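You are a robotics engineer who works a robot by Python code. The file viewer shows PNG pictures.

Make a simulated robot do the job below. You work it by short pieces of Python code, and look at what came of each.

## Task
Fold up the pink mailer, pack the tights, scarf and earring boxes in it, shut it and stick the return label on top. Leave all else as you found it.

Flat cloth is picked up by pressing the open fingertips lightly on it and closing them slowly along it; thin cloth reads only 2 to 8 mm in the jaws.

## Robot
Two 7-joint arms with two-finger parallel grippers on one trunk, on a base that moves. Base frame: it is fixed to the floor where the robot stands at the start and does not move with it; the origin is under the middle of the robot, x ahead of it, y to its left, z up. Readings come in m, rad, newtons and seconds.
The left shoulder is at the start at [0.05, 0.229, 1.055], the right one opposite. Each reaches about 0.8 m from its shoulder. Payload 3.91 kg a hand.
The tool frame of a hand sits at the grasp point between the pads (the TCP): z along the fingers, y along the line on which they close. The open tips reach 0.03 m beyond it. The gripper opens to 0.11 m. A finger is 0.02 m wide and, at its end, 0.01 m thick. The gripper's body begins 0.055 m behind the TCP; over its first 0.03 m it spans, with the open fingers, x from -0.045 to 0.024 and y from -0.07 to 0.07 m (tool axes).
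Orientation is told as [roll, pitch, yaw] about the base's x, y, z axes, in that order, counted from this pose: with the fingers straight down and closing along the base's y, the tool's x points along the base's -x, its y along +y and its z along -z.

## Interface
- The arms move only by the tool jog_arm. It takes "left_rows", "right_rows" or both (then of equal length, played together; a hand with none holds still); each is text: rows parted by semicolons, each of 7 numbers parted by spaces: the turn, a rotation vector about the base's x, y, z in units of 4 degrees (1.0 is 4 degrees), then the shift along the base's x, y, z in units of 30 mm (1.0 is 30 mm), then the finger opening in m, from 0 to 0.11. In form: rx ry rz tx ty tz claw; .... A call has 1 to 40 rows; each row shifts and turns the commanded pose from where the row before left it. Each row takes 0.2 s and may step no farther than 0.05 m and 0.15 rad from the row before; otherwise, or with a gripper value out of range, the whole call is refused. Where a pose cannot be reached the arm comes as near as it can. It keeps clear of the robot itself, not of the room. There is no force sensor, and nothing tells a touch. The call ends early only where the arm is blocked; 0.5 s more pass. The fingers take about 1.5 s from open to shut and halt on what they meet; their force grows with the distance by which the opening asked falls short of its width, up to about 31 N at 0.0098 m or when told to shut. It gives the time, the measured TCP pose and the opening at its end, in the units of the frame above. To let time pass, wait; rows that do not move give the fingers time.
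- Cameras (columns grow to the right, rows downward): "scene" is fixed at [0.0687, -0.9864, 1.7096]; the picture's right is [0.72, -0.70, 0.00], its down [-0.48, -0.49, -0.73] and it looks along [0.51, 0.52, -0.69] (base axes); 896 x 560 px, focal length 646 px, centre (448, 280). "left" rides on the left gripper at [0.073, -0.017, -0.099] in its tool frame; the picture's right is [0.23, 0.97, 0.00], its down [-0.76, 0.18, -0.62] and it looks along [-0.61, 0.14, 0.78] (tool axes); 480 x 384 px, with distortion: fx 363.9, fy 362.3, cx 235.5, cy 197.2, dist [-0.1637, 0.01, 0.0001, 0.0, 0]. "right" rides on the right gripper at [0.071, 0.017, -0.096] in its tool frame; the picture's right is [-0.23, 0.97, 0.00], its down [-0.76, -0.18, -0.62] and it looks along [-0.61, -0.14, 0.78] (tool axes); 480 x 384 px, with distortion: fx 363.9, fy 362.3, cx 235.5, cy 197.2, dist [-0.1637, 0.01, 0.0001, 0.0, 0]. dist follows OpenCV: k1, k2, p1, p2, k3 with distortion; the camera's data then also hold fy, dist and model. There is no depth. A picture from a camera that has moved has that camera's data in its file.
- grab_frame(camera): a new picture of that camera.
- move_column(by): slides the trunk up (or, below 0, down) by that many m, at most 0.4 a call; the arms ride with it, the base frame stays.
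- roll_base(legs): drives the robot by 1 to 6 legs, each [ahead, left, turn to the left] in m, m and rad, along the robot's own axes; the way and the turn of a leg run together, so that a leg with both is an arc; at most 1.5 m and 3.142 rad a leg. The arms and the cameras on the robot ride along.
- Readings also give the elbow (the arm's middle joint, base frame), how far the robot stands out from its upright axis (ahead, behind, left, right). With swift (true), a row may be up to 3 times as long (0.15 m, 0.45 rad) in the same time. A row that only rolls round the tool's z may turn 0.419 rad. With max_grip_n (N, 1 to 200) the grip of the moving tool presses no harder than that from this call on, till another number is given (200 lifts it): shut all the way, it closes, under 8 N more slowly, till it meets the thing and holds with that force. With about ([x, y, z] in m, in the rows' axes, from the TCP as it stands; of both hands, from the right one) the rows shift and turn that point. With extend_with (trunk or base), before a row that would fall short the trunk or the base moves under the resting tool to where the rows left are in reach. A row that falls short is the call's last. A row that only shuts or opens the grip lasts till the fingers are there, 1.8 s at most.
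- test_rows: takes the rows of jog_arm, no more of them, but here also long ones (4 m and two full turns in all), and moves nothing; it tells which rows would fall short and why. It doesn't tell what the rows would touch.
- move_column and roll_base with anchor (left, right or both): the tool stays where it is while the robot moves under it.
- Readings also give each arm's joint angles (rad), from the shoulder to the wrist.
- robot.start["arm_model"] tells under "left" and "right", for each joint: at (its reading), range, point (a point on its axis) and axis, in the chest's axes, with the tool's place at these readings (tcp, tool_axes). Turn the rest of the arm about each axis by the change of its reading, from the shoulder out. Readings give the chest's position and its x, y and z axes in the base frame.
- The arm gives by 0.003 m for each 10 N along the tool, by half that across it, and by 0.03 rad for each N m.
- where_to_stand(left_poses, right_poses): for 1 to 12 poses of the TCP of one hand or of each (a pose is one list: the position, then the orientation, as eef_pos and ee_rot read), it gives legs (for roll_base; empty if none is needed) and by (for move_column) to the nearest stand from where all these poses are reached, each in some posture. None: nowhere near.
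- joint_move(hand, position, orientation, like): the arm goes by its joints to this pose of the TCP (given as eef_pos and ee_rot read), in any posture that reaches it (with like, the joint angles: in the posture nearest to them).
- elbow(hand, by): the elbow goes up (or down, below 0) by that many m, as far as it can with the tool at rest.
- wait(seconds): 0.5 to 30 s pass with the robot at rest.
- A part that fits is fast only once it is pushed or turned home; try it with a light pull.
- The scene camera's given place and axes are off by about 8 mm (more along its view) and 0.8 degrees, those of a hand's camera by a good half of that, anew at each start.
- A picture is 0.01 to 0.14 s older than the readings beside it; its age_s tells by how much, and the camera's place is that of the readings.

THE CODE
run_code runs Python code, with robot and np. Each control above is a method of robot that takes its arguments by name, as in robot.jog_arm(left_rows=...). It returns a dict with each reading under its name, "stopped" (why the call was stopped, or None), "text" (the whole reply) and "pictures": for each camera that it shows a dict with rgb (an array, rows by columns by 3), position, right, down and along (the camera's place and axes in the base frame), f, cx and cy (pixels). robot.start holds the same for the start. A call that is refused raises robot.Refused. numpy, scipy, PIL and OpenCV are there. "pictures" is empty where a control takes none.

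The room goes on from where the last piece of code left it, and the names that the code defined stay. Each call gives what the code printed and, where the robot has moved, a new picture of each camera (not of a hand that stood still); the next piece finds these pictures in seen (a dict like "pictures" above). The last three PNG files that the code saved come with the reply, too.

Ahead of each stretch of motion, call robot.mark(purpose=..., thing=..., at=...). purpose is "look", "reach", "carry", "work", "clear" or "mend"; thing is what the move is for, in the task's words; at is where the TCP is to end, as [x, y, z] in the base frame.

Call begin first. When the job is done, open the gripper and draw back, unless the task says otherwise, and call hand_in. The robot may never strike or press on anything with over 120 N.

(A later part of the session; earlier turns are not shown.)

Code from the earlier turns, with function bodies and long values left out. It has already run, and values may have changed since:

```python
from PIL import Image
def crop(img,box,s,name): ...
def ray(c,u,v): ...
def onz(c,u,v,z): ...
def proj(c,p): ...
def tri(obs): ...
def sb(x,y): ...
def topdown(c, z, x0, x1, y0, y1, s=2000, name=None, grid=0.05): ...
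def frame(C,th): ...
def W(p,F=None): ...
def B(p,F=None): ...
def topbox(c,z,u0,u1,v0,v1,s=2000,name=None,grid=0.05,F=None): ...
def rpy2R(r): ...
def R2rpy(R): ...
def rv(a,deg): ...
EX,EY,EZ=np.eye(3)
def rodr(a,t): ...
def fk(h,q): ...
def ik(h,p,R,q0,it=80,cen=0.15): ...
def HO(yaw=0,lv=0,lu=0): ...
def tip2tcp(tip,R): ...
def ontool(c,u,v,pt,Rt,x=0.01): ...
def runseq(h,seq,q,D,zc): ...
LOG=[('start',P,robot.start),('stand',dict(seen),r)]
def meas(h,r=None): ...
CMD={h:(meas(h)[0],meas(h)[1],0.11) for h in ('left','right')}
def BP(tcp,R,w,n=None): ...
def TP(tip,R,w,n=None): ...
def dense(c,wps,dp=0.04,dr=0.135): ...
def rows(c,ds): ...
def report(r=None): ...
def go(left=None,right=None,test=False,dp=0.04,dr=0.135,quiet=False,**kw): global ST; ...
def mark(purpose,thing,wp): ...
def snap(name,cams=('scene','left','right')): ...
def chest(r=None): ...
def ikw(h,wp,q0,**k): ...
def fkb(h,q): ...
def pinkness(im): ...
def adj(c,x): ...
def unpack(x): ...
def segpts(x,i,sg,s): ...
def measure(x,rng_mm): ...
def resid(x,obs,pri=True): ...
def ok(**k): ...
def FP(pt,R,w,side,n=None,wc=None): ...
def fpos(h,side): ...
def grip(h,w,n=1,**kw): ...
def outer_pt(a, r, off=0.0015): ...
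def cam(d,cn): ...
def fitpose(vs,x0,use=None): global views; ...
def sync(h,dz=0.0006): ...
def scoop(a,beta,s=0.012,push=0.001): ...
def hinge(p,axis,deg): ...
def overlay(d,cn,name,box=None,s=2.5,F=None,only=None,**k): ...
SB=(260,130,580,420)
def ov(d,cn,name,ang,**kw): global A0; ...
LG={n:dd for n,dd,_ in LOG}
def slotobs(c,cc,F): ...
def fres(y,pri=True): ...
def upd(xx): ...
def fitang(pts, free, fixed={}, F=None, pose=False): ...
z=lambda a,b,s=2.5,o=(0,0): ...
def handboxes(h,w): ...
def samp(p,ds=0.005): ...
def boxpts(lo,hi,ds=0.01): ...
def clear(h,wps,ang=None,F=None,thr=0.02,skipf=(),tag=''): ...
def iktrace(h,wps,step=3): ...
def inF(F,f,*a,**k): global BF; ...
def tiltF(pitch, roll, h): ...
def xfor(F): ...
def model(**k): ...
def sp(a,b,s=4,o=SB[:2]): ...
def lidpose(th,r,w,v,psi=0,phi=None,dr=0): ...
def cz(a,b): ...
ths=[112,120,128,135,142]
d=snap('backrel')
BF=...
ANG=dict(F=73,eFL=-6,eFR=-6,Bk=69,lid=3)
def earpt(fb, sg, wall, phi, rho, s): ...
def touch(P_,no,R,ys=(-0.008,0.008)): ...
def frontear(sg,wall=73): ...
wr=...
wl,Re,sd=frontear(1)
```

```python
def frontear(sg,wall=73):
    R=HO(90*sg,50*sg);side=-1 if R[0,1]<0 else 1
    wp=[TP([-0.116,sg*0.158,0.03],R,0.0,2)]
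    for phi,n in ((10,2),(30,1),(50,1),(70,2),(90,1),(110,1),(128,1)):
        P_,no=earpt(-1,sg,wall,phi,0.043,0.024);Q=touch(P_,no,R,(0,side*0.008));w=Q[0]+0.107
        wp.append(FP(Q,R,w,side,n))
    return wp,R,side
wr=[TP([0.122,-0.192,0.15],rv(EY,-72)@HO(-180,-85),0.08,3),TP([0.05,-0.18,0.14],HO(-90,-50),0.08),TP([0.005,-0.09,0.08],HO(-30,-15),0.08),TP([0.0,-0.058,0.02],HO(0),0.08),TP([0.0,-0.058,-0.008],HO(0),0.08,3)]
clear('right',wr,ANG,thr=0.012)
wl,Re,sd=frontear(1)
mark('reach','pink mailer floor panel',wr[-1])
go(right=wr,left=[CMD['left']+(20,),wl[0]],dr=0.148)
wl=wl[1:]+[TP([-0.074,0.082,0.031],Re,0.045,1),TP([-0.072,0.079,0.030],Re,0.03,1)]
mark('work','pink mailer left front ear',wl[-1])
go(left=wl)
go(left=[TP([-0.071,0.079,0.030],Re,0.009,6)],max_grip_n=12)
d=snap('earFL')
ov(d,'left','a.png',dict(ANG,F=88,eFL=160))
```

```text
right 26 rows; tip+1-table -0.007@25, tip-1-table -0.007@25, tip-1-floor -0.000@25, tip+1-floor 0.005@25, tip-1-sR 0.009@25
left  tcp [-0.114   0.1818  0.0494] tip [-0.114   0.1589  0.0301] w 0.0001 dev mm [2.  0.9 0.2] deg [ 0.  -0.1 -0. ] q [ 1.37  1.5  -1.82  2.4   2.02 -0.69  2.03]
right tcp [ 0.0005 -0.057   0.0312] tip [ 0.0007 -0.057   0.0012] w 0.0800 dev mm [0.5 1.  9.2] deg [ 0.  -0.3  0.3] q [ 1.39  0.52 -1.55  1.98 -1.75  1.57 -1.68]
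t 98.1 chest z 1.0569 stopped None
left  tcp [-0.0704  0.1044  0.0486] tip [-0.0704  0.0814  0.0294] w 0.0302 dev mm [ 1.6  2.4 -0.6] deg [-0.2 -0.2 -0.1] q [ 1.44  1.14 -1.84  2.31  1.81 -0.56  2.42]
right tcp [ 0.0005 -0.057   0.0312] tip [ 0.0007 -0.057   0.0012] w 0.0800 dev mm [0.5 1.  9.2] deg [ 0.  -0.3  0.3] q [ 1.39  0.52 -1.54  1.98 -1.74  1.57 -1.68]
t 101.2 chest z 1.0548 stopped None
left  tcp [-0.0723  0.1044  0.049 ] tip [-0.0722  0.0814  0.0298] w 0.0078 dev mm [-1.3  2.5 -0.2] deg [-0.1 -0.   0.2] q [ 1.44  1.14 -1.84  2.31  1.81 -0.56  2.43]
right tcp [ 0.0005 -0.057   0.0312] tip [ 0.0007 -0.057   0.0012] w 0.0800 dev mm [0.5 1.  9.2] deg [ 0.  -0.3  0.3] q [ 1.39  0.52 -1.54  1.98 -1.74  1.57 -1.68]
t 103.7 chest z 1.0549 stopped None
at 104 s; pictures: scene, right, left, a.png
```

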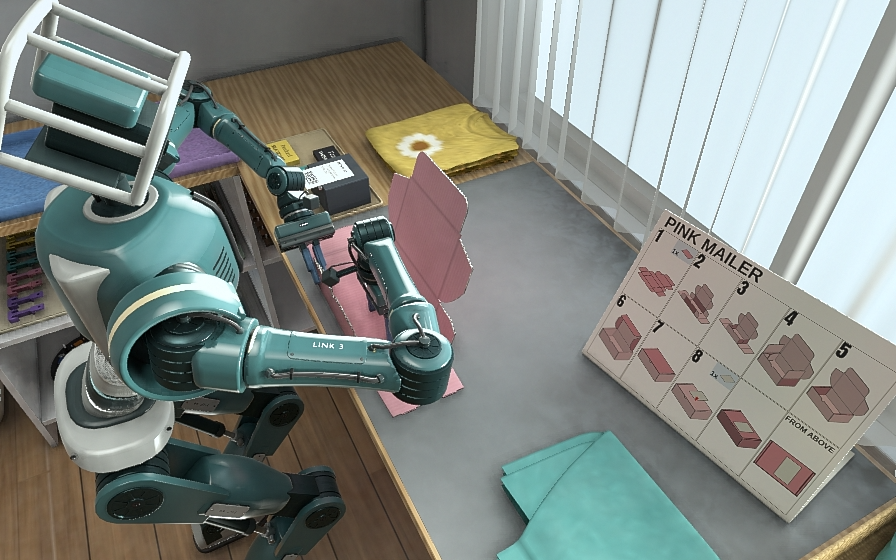

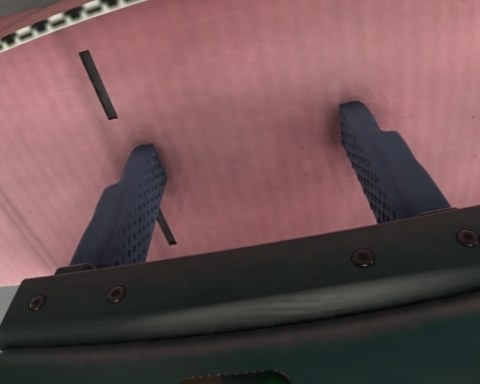

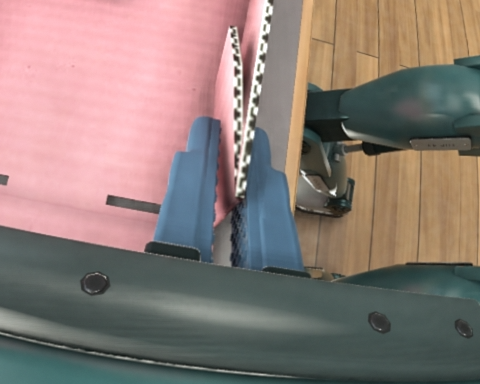

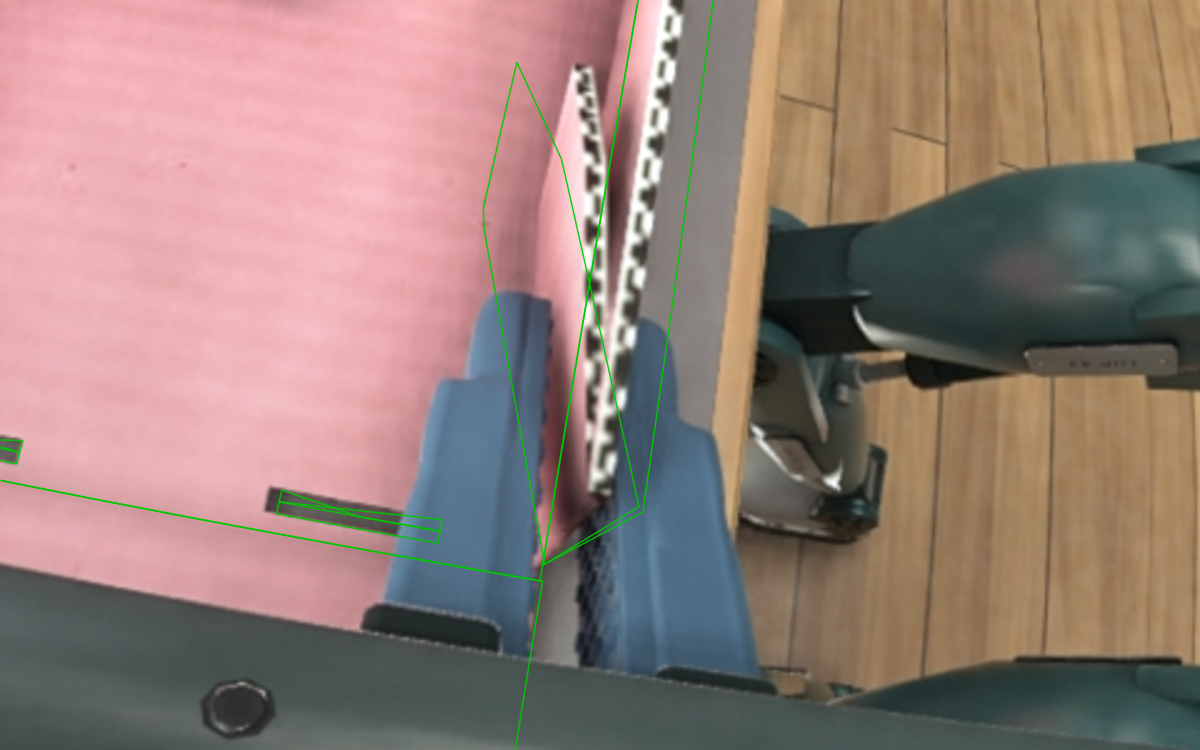

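```python
def backear(sg,wall=69):
    wp=[];ph=[]
    for phi,chi,wl_ in ((-12,0,0),(15,0,0),(40,3,0),(65,10,0),(90,18,2),(112,26,4),(134,34,6),(155,42,8),(172,48,10)):
        R=rv(EZ,chi*sg)@HO(90*sg,48*sg);P_,no=earpt(1,sg,wall-wl_,phi,0.047,0.021);wp.append(TP(touch(P_,no,R),R,0.0,1));ph.append((max(phi,0),wall-wl_))
    return wp,ph
wb,ph=backear(1)
for w_ in wb: print(B(w_[0]+0.03*w_[1][:,2]))
pre=[TP([-0.068,0.082,0.031],Re,0.07,4),TP([-0.066,0.15,0.036],Re,0.07,2),TP([-0.02,0.18,0.045],HO(90,48),0.0,2),TP([0.06,0.205,0.05],HO(90,46),0.0,3),TP([0.11,0.19,0.04],HO(90,47),0.0,2)]
clear('left',pre+wb[:1],dict(ANG,eFL=84),thr=0.02)
clear('left',{'ds':[w_[:3] for w_ in wb]},lambda i:dict(ANG,eFL=84,Bk=ph[i][1],eBL=ph[i][0]))
clear('left',{'ds':[w_[:3] for w_ in wb]},lambda i:dict(ANG,eFL=84,eBL=ph[i][0]),skipf=('eBL',),tag='wall not yielding')
iktrace('left',pre+wb,2);ok(left=pre+wb)
```

```text
[0.1042 0.1556 0.0113]
[0.0831 0.1613 0.0194]
[0.0639 0.1571 0.0268]
[0.0476 0.1435 0.033 ]
[0.0399 0.1226 0.0377]
[0.0418 0.1019 0.0386]
[0.0506 0.0843 0.036 ]
[0.0629 0.0725 0.0307]
[0.0751 0.0668 0.0245]
 left 15 rows; fin-1-eFL -0.007@2, tip-1-eFL -0.003@4, fin+1-eBL -0.002@14, body-disp 0.002@10, wrist-disp 0.003@14, tip+1-eBL 0.005@13, tip+1-table 0.005@14, tip-1-table 0.005@14, fin+1-F 0.007@3, cam-wL 0.007@14, fin+1-eFL 0.008@3, tip-1-eBL 0.008@11, fin-1-eBL 0.010@14, tip+1-F 0.011@3, tip+1-eFL 0.013@4, body-label 0.017@10, wrist-label 0.017@14
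 left 9 rows; body-eFL -0.012@7, fin+1-eBL -0.003@1, tip+1-eBL 0.001@1, tip-1-eBL 0.002@6, wrist-disp 0.003@0, tip+1-table 0.005@0, tip-1-table 0.005@0, body-disp 0.005@1, cam-wL 0.007@0, fin-1-eBL 0.007@1, tip-1-Bk 0.008@8, tip+1-sL 0.012@1, tip+1-Bk 0.013@8, tip-1-sL 0.014@1, wrist-label 0.017@0, tip+1-floor 0.017@8, tip-1-floor 0.017@8
wall not yielding left 9 rows; body-eFL -0.012@7, wrist-disp 0.003@0, tip-1-Bk 0.004@8, tip+1-table 0.005@0, tip-1-table 0.005@0, body-disp 0.005@1, cam-wL 0.007@0, tip+1-Bk 0.011@8, tip+1-sL 0.012@1, tip-1-sL 0.014@1, wrist-label 0.017@0, tip+1-floor 0.017@8, tip-1-floor 0.017@8, fin-1-Bk 0.020@8
0 err 0.000 marg 0.20 [ 1.4   1.14 -1.79  2.31  1.8  -0.58  2.43] elbow [-0.19  0.51  0.24]
2 err 0.000 marg 0.21 [ 1.34  1.15 -1.72  2.3   1.79 -0.61  2.43] elbow [-0.2   0.51  0.24]
4 err 0.000 marg 0.22 [ 1.27  1.26 -1.63  2.29  1.93 -0.69  2.24] elbow [-0.23  0.53  0.24]
6 err 0.000 marg 0.34 [ 1.22  1.35 -1.51  2.18  2.1  -0.84  2.04] elbow [-0.26  0.54  0.24]
8 err 0.000 marg 0.53 [ 1.22  1.26 -1.42  1.98  2.14 -0.98  2.  ] elbow [-0.23  0.53  0.24]
10 err 0.000 marg 0.72 [ 1.21  1.14 -1.35  1.76  2.14 -1.11  1.95] elbow [-0.2   0.51  0.23]
12 err 0.000 marg 0.74 [ 1.18  0.97 -1.29  1.54  2.12 -1.16  1.92] elbow [-0.16  0.48  0.21]
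14 err 0.000 marg 0.81 [ 1.09  0.91 -1.26  1.57  2.05 -1.08  1.95] elbow [-0.15  0.47  0.19]
16 err 0.000 marg 0.71 [ 1.05  1.05 -1.22  1.8   2.   -1.    2.09] elbow [-0.19  0.5   0.19]
18 err 0.000 marg 0.48 [ 1.05  1.12 -1.27  2.03  1.77 -0.79  2.48] elbow [-0.2   0.51  0.2 ]
20 err 0.000 marg 0.14 [ 1.05  1.1  -1.29  2.14  1.49 -0.72  2.86] elbow [-0.2   0.51  0.2 ]
21 err 0.011 marg 0.00 [ 0.94  1.05 -1.17  2.18  1.31 -0.78  3.  ] elbow [-0.2   0.5   0.18]
22 err 0.021 marg 0.00 [ 0.58  0.87 -0.75  2.2   1.13 -1.03  3.  ] elbow [-0.21  0.47  0.11]
24 err 0.000 marg 0.05 [ 0.27  0.38 -0.35  2.22  0.78 -1.45  2.96] elbow [-0.24  0.35 -0.  ]
26 err 0.000 marg 0.14 [ 0.18  0.05 -0.27  2.2   0.43 -1.56  2.86] elbow [-0.26  0.25 -0.03]
27 rows: every row is in reach
at 104 s; pictures: scene
```

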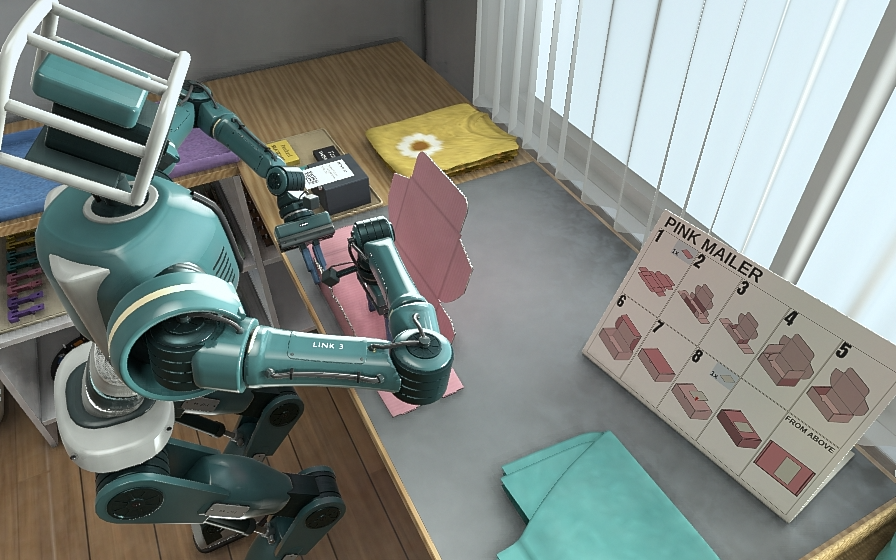

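```python
dv=BF[1]@np.array([0.012,-0.08,0]);up=np.array([0,0,0.0075])
cl,cr_=CMD['left'],CMD['right']
wl=[cl+(1,),(cl[0]+dv,cl[1],cl[2],4),(cl[0]+dv,cl[1],cl[2],2)]
wr=[(cr_[0]+up,cr_[1],cr_[2],1),(cr_[0]+up+dv,cr_[1],cr_[2],4),(cr_[0]+dv,cr_[1],cr_[2],2)]
if ok(left=wl,right=wr):
    mark('carry','pink mailer',wl[-1])
    go(left=wl,right=wr)
    BF=(BF[0]+dv,BF[1])
    d=snap('shifted')
    SB=(270,140,590,450)
    ov(d,'left','a.png',dict(ANG,F=90,eFL=171));ov(d,'right','c.png',dict(ANG,F=90,eFL=171));ov(d,'scene','b.png',dict(ANG,F=90,eFL=171),box=SB,s=4)
```

```text
7 rows: every row is in reach
left  tcp [-0.0588  0.0226  0.0491] tip [-0.0587 -0.0005  0.0299] w 0.0096 dev mm [ 0.2  0.6 -0.1] deg [-0.1 -0.4 -0.1] q [ 1.48  0.82 -1.86  2.24  1.5  -0.48  2.87]
right tcp [ 0.0118 -0.1355  0.0315] tip [ 0.012  -0.1355  0.0015] w 0.0796 dev mm [-0.2  2.5  9.5] deg [ 0.  -0.3  0.3] q [ 1.39  0.77 -1.53  2.05 -1.73  1.55 -1.86]
t 106.1 chest z 1.0543 stopped None
at 106 s; pictures: scene, right, left, a.png, c.png, b.png
```

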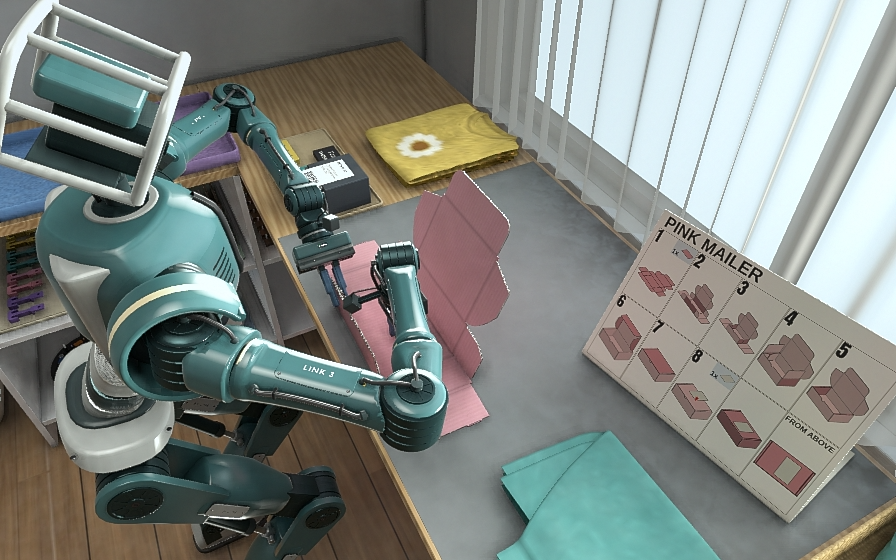

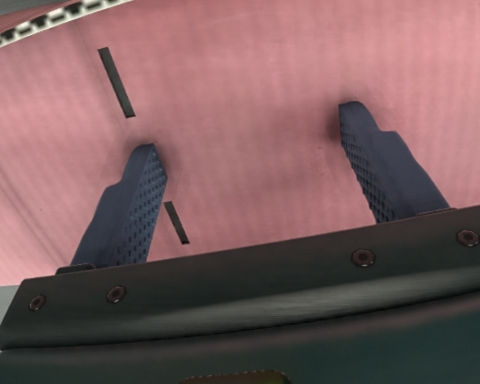

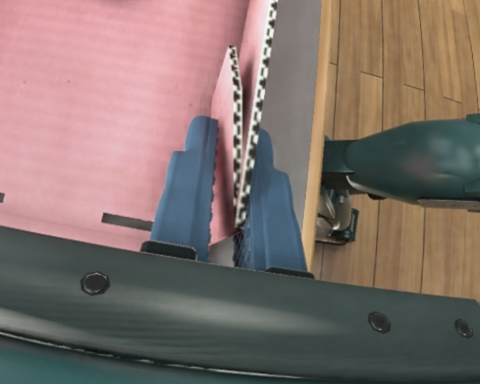

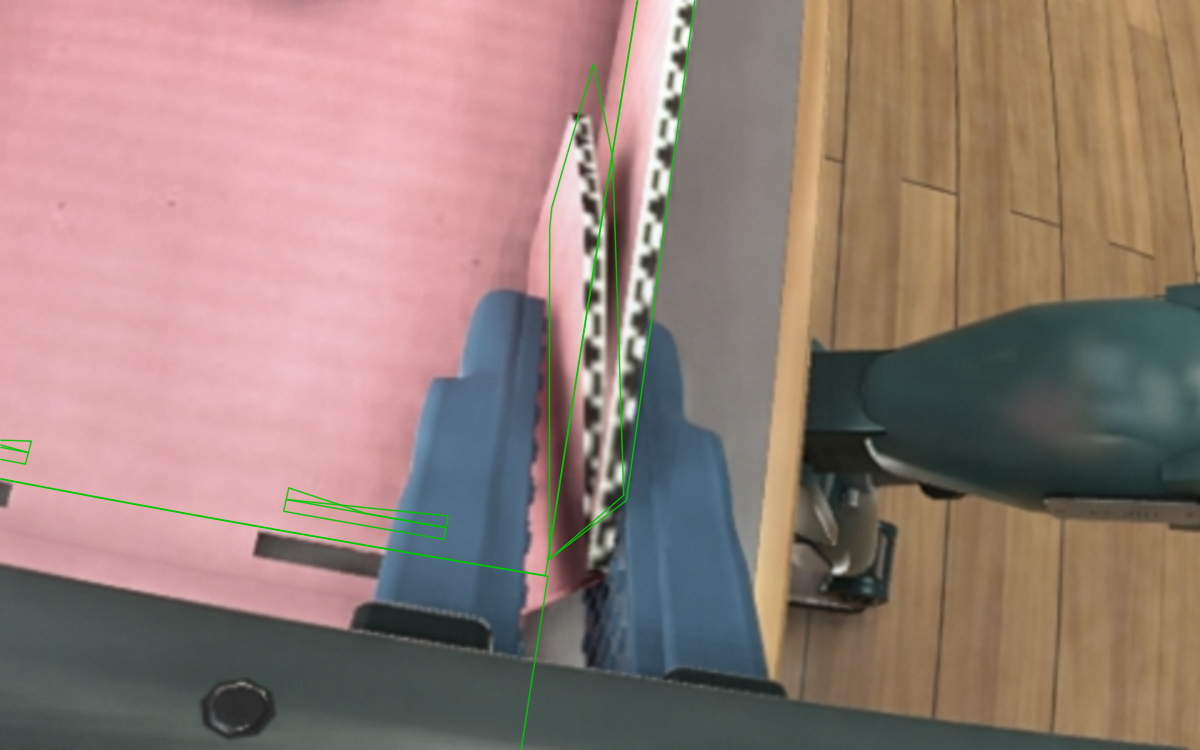

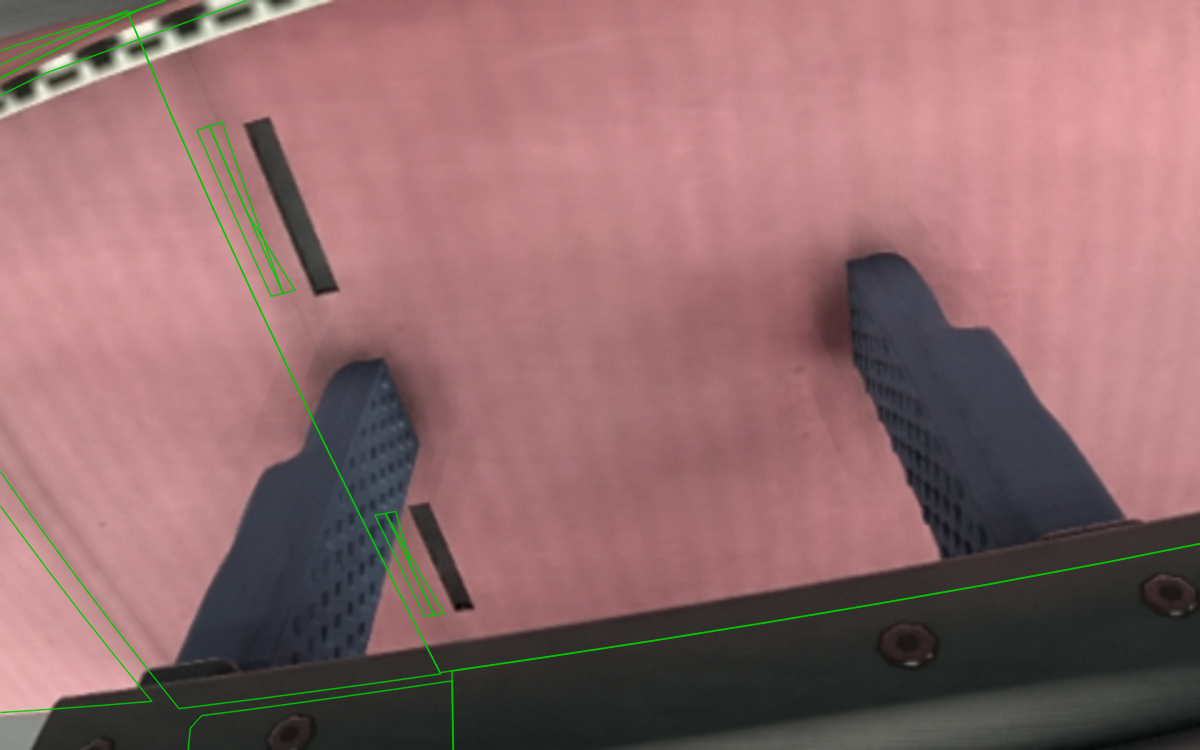

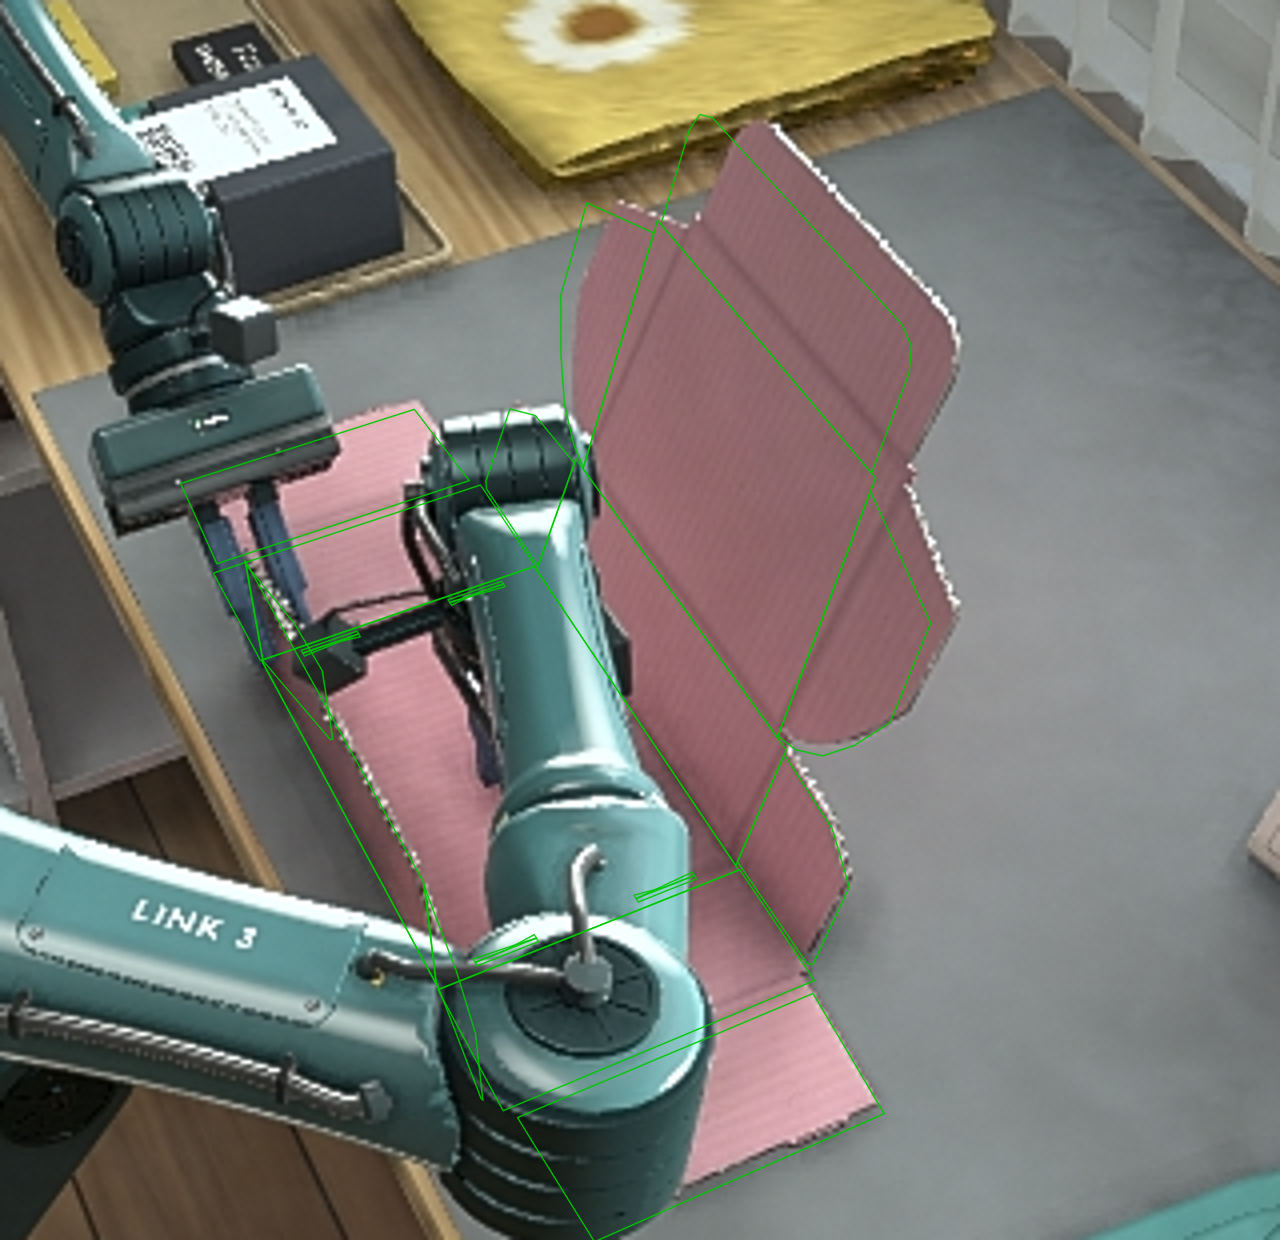

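```python
def sp(a,b,s=4): return z(a,b,s,SB[:2])
pts=[(d,'right','slotR-1',6,z(292,207)),(d,'right','slotR1',6,z(442,557)),(d,'left','slotL-1',4,z(257,544)),
 (d,'scene','wL',5,sp(618,202)),(d,'scene','eBR',3,sp(848,870)),(d,'scene','iL',2,sp(417,402)),(d,'scene','iR',2,sp(880,1105)),(d,'scene','wR',5,sp(958,606)),(d,'scene','lid',3,sp(912,468)),(d,'scene','Bk',3,sp(784,738))]
an,BF=fitang(pts,dict(Bk=69,lid=3),pose=True)
for n in ('earFL',):
    crop(LG['front160']['scene']['rgb'],(380,130,520,330),1,'tmp.png')
LG={n:dd for n,dd,_ in LOG}
a=np.hstack([LG[n]['scene']['rgb'][130:400,370:530] for n in ('backrel','earFL','shifted')]);Image.fromarray(a).resize((1440,810),Image.BICUBIC).save('a.png')
```

```text
{'Bk': np.float64(66.5), 'lid': np.float64(-2.0), 'du': np.float64(2.0), 'dv': np.float64(7.8), 'dth': np.float64(-0.7)} res [ 1.2 -1.1  1.2  2.6  1.2 -1.9  0.5 -1.3 -0.6  1.6  0.3 -0.6 -1.5 -0.7 -0.1  1.6 -0.3  0.3  0.5  0.4  0.1  0.4 -0.1]
at 106 s; pictures: tmp.png, a.png
```

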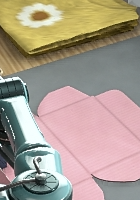

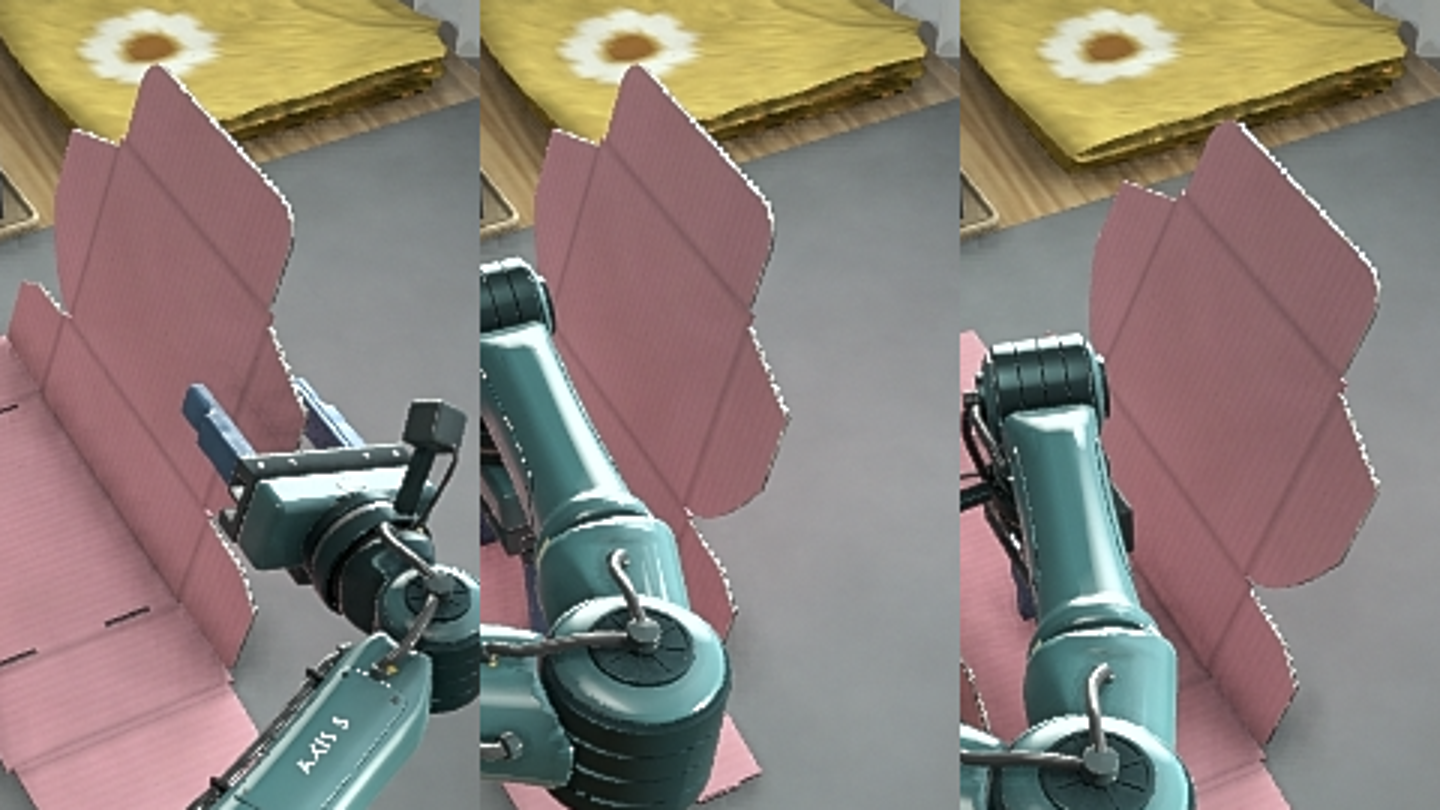

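```python
ANG=dict(F=73,eFL=-6,eFR=-6,Bk=68,lid=1)
def backear(sg,wall=68):
    wp=[];ph=[]
    for phi,yaw,lv,lu,wl_,s_ in ((-14,88,52,0,0,.030),(15,84,50,0,0,.027),(40,77,47,3,0,.024),(65,70,43,8,0,.022),(90,62,39,14,2,.021),(112,55,35,19,3,.02),(134,48,31,24,5,.02),(155,42,28,28,7,.02),(172,36,25,32,9,.02)):
        R=HO(yaw*sg,lv*sg,lu);P_,no=earpt(1,sg,wall-wl_,phi,0.047,s_);wp.append(TP(touch(P_,no,R),R,0.0,1));ph.append((max(phi,0),wall-wl_))
    return wp,ph
wb,ph=backear(1)
pre=[TP([-0.070,0.078,0.031],Re,0.07,4),TP([-0.066,0.15,0.036],Re,0.07,2),TP([-0.02,0.18,0.042],HO(90,50),0.0,2),TP([0.06,0.205,0.045],HO(89,51),0.0,3),TP([0.113,0.19,0.035],HO(88,52),0.0,2)]
clear('left',pre+wb[:1],dict(ANG,eFL=84),thr=0.02)
clear('left',{'ds':[w_[:3] for w_ in wb]},lambda i:dict(ANG,eFL=84,Bk=ph[i][1],eBL=ph[i][0]))
clear('left',{'ds':[w_[:3] for w_ in wb]},lambda i:dict(ANG,eFL=84,eBL=ph[i][0]),skipf=('eBL',),tag='wall not yielding')
def handgap(a,b):
    (pa,Ra,wa),(pb,Rb,wb_)=a[:3],b[:3];best=(9,)
    for na,ba in handboxes('left',wa).items():
        q=pa+boxpts(*ba,0.012)@Ra.T;l=(q-pb)@Rb
        for nb,bx in handboxes('right',wb_).items():
            e=np.maximum(bx[0]-l,l-bx[1]);dd=np.linalg.norm(np.maximum(e,0),axis=1).min()
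            if dd<best[0]: best=(round(dd,3),na,nb)
    return best
print([handgap(w_,CMD['right']) for w_ in wb[-4:]])
iktrace('left',pre+wb,3);ok(left=pre+wb)
```

```text
left 14 rows; fin-1-eFL -0.007@1, tip-1-eFL -0.004@4, fin+1-eBL 0.001@13, tip-1-eBL 0.008@11, fin+1-F 0.009@3, tip+1-eBL 0.009@13, fin+1-eFL 0.010@3, tip+1-table 0.011@13, tip-1-table 0.011@13, tip+1-F 0.013@3, tip+1-eFL 0.013@4, fin-1-eBL 0.014@13, cam-wL 0.016@13
 left 9 rows; fin+1-eBL -0.003@1, tip+1-eBL 0.001@1, tip-1-eBL 0.001@5, fin-1-eBL 0.007@1, tip+1-Bk 0.007@8, tip-1-Bk 0.008@8, tip+1-table 0.011@0, tip-1-table 0.011@0, body-eFL 0.011@7, cam-wL 0.016@0, tip+1-sL 0.017@1, tip+1-floor 0.017@8
wall not yielding left 9 rows; tip+1-Bk 0.004@8, tip-1-Bk 0.004@8, tip+1-table 0.011@0, tip-1-table 0.011@0, body-eFL 0.011@7, cam-wL 0.016@0, tip+1-sL 0.017@1, tip+1-floor 0.017@8
[(np.float64(0.085), 'cam', 'body'), (np.float64(0.057), 'cam', 'body'), (np.float64(0.044), 'cam', 'body'), (np.float64(0.033), 'body', 'body')]
0 err 0.000 marg 0.15 [ 1.42  0.84 -1.8   2.24  1.51 -0.52  2.85] elbow [-0.14  0.53  0.24]
3 err 0.000 marg 0.23 [ 1.29  0.87 -1.65  2.23  1.53 -0.61  2.78] elbow [-0.15  0.53  0.21]
6 err 0.000 marg 0.36 [ 1.23  1.11 -1.51  2.16  1.92 -0.75  2.29] elbow [-0.21  0.58  0.22]
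9 err 0.000 marg 0.67 [ 1.18  1.02 -1.37  1.85  2.09 -0.94  2.06] elbow [-0.19  0.56  0.21]
12 err 0.000 marg 0.77 [ 1.14  0.79 -1.24  1.47  2.09 -1.09  1.92] elbow [-0.14  0.52  0.18]
15 err 0.000 marg 0.83 [ 1.09  0.81 -1.23  1.69  1.9  -1.01  1.99] elbow [-0.15  0.52  0.17]
18 err 0.000 marg 0.61 [ 1.11  0.85 -1.25  1.91  1.65 -0.96  2.03] elbow [-0.16  0.53  0.18]
21 err 0.000 marg 0.48 [ 1.14  0.78 -1.29  2.04  1.31 -0.98  2.09] elbow [-0.14  0.51  0.18]
24 err 0.000 marg 0.45 [ 1.14  0.64 -1.32  2.06  1.02 -1.08  2.09] elbow [-0.12  0.48  0.17]
27 err 0.000 marg 0.49 [ 1.13  0.55 -1.34  2.03  0.83 -1.16  1.99] elbow [-0.11  0.46  0.16]
28 err 0.000 marg 0.50 [ 1.12  0.52 -1.36  2.01  0.77 -1.18  1.95] elbow [-0.1   0.45  0.16]
29 rows: every row is in reach
at 106 s; pictures: scene
```

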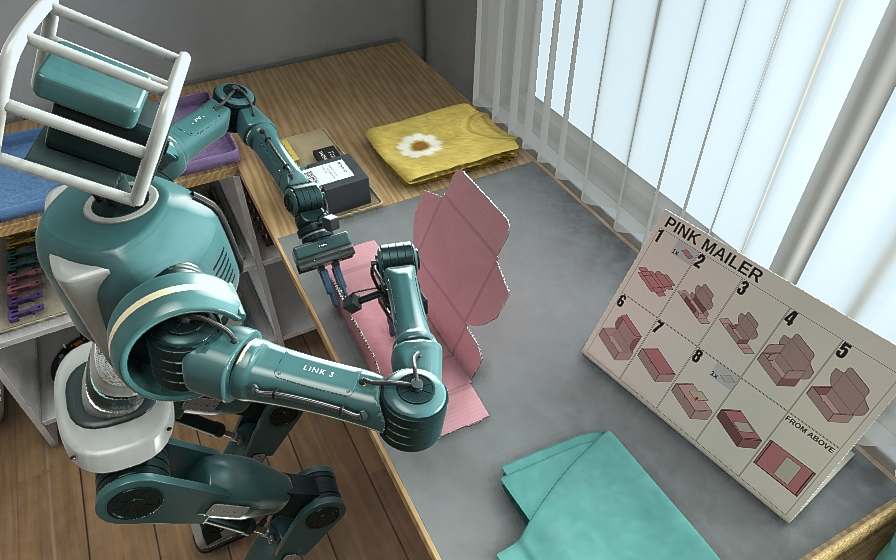

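```python
pre=[TP([-0.068,0.076,0.031],Re,0.05,3),TP([-0.052,0.085,0.034],Re,0.11,4),TP([-0.045,0.155,0.04],Re,0.11,2),TP([0.0,0.185,0.042],HO(90,50),0.0,3),TP([0.045,0.207,0.045],HO(89,51),0.0,4),TP([0.10,0.205,0.04],HO(88,52),0.0,2),TP([0.118,0.18,0.032],HO(88,52),0.0,1)]
mark('reach','pink mailer left back ear',pre[-1])
go(left=pre,max_grip_n=200)
d=snap('preBL')
ov(d,'left','a.png',dict(ANG,eFL=84));ov(d,'scene','b.png',dict(ANG,eFL=84),box=SB,s=4)
```

```text
left  tcp [0.1169 0.2052 0.0514] tip [0.1169 0.1816 0.033 ] w 0.0000 dev mm [-1.1  1.6  1. ] deg [-0.  -0.2 -0.2] q [ 1.36  0.79 -1.58  1.46  2.31 -0.96  1.82]
right tcp [-0.0013 -0.0633  0.0316] tip [-0.0011 -0.0633  0.0016] w 0.0796 dev mm [-0.1  2.5  9.6] deg [ 0.  -0.3  0.3] q [ 1.39  0.77 -1.53  2.05 -1.73  1.55 -1.86]
t 110.4 chest z 1.0522 stopped None
at 110 s; pictures: scene, left, a.png, b.png
```

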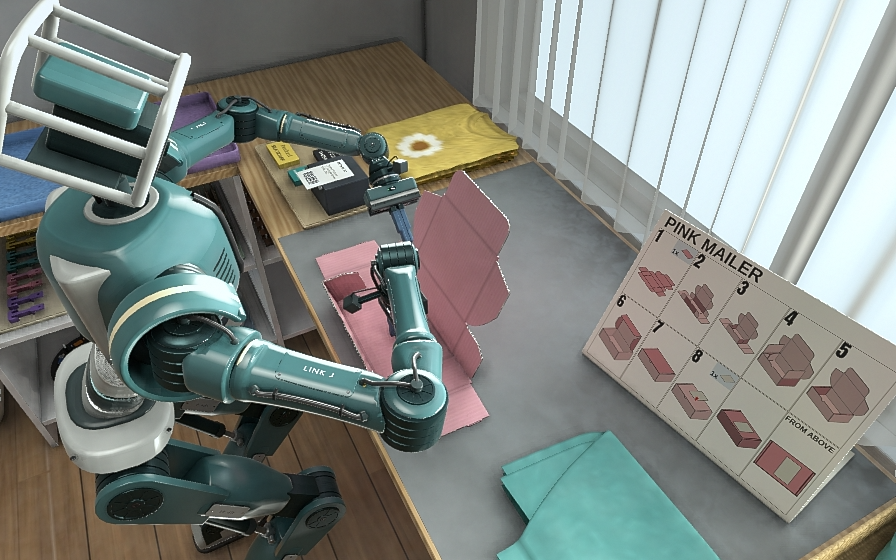

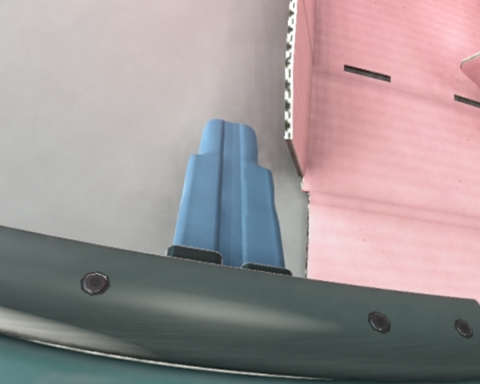

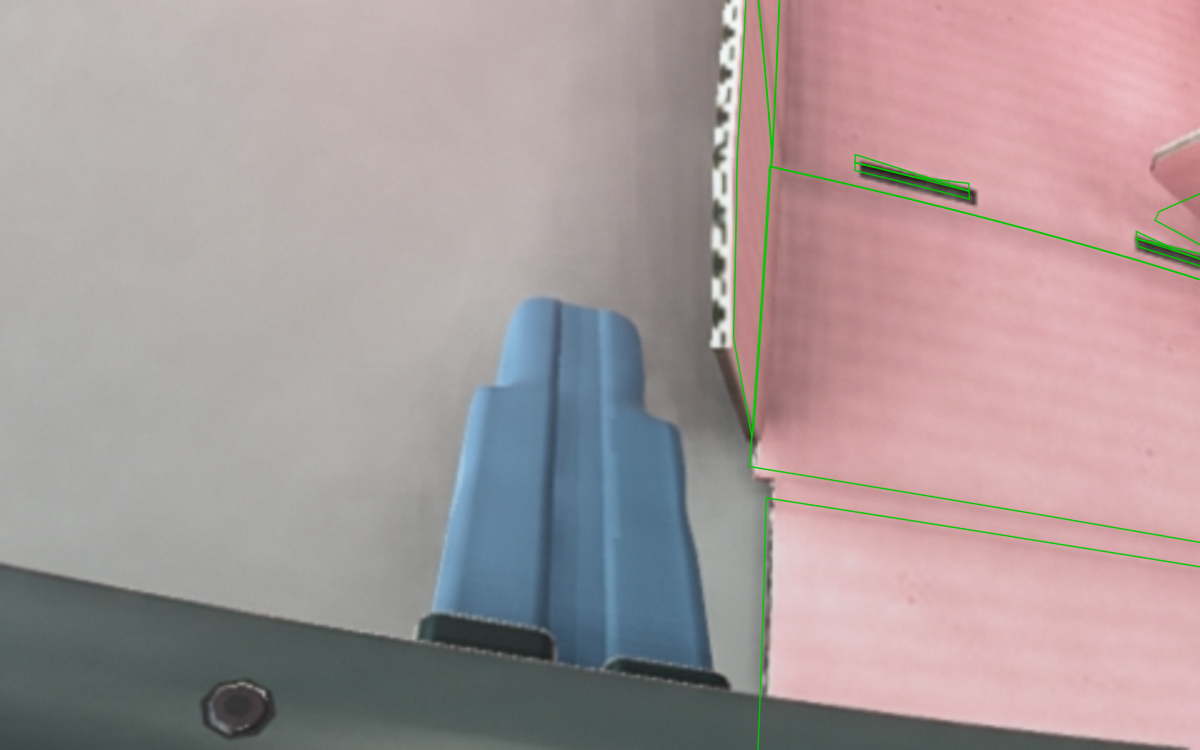

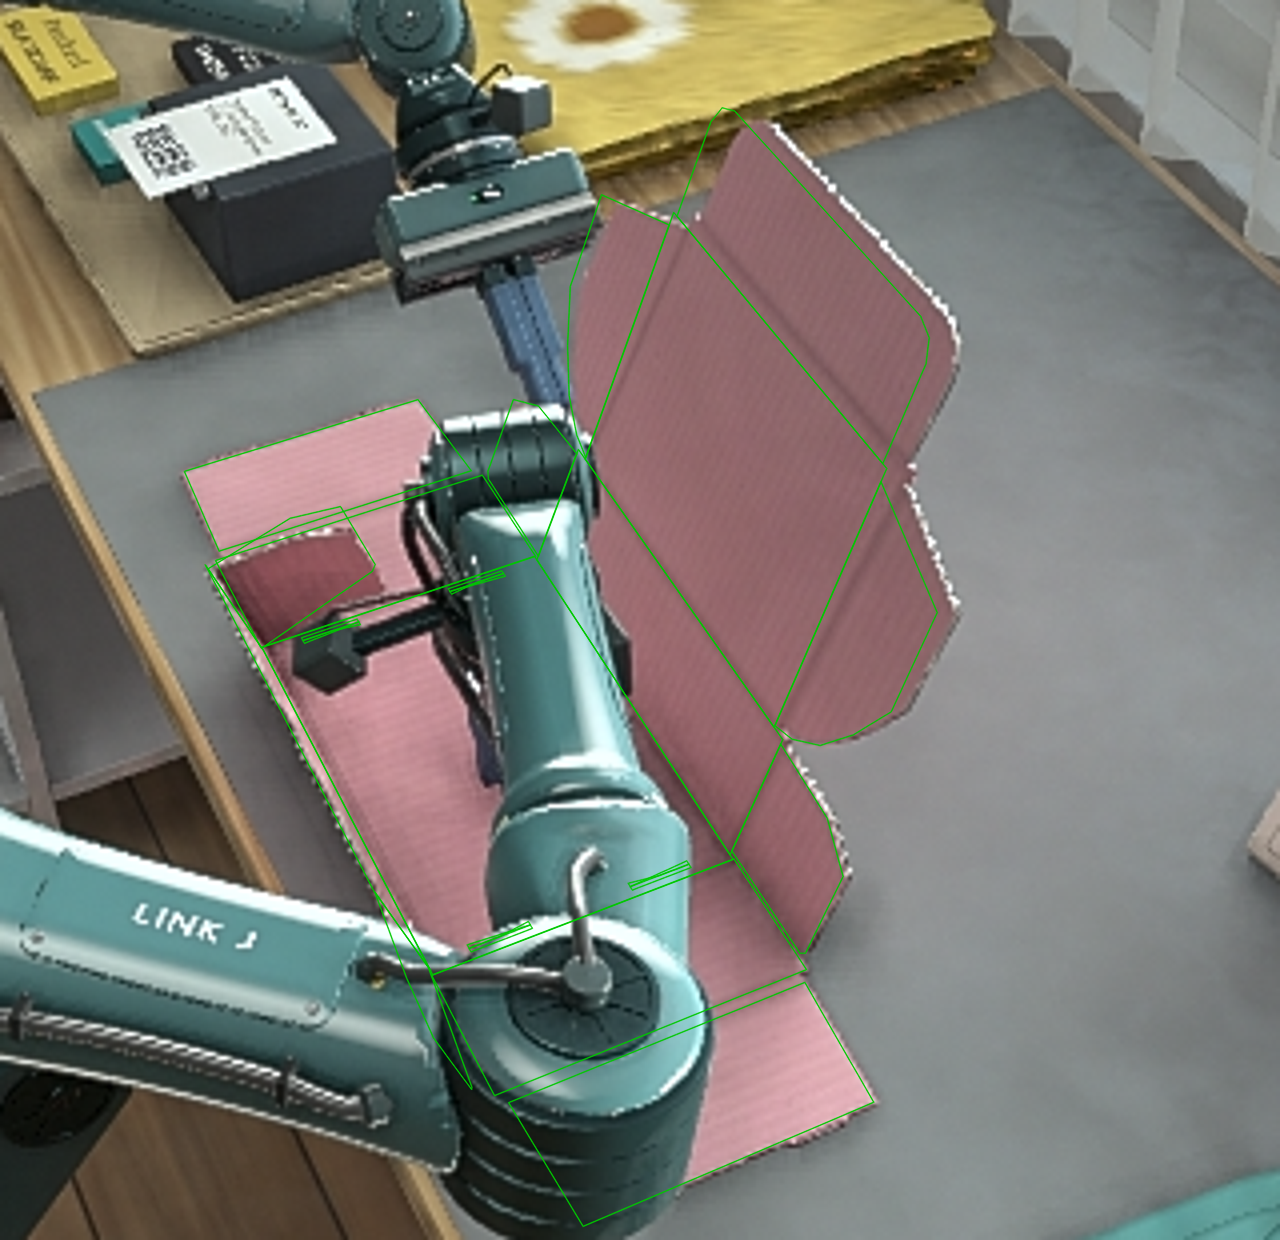

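```python
fitang([(d,'left','eFL',2,z(1153,165)),(d,'scene','eFL',3,sp(350,530)),(d,'scene','eFL',2,sp(383,587)),(d,'scene','F',2,sp(210,566))],dict(F=72,eFL=98))
def backear(sg,wall=66.5,last=166):
    wp=[];ph=[]
    for phi,yaw,lv,lu,wl_,s_ in ((-14,88,52,0,0,.030),(15,84,50,0,0,.027),(40,77,47,3,0,.024),(65,70,43,8,0,.022),(90,62,39,14,1,.021),(112,56,35,19,2,.02),(134,50,31,24,4,.02),(152,45,28,28,6,.02),(last,41,26,31,7,.02)):
        R=HO(yaw*sg,lv*sg,lu);P_,no=earpt(1,sg,wall-wl_,phi,0.047,s_);wp.append(TP(touch(P_,no,R),R,0.0,1));ph.append((max(phi,0),wall-wl_))
    return wp,ph
wb,ph=backear(1)
mark('work','pink mailer left back ear',wb[-1])
go(left=wb,dr=0.148)
d=snap('earBL')
ov(d,'left','a.png',dict(ANG,F=70,eFL=99,Bk=62,lid=-2,eBL=160));ov(d,'scene','b.png',dict(ANG,F=70,eFL=99,Bk=62,lid=-2,eBL=160),box=SB,s=4)
```

```text
{'F': np.float64(73.2), 'eFL': np.float64(94.8)} res [-0.8 -0.7  0.2 -1.8  0.5 -1.6 -1.  -0.3]
left  tcp [0.0543 0.0819 0.0485] tip [0.0684 0.0688 0.0255] w 0.0000 dev mm [-1.1  0.1 -1.2] deg [ 0.1 -0.4 -0.1] q [ 1.6   0.52 -1.88  2.03  0.85 -0.85  2.38]
right tcp [-0.0013 -0.0637  0.0316] tip [-0.0012 -0.0637  0.0016] w 0.0796 dev mm [-0.1  2.2  9.6] deg [-0.1 -0.3  0.2] q [ 1.38  0.77 -1.53  2.05 -1.74  1.55 -1.86]
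t 113.6 chest z 1.0548 stopped None
at 114 s; pictures: scene, left, a.png, b.png
```

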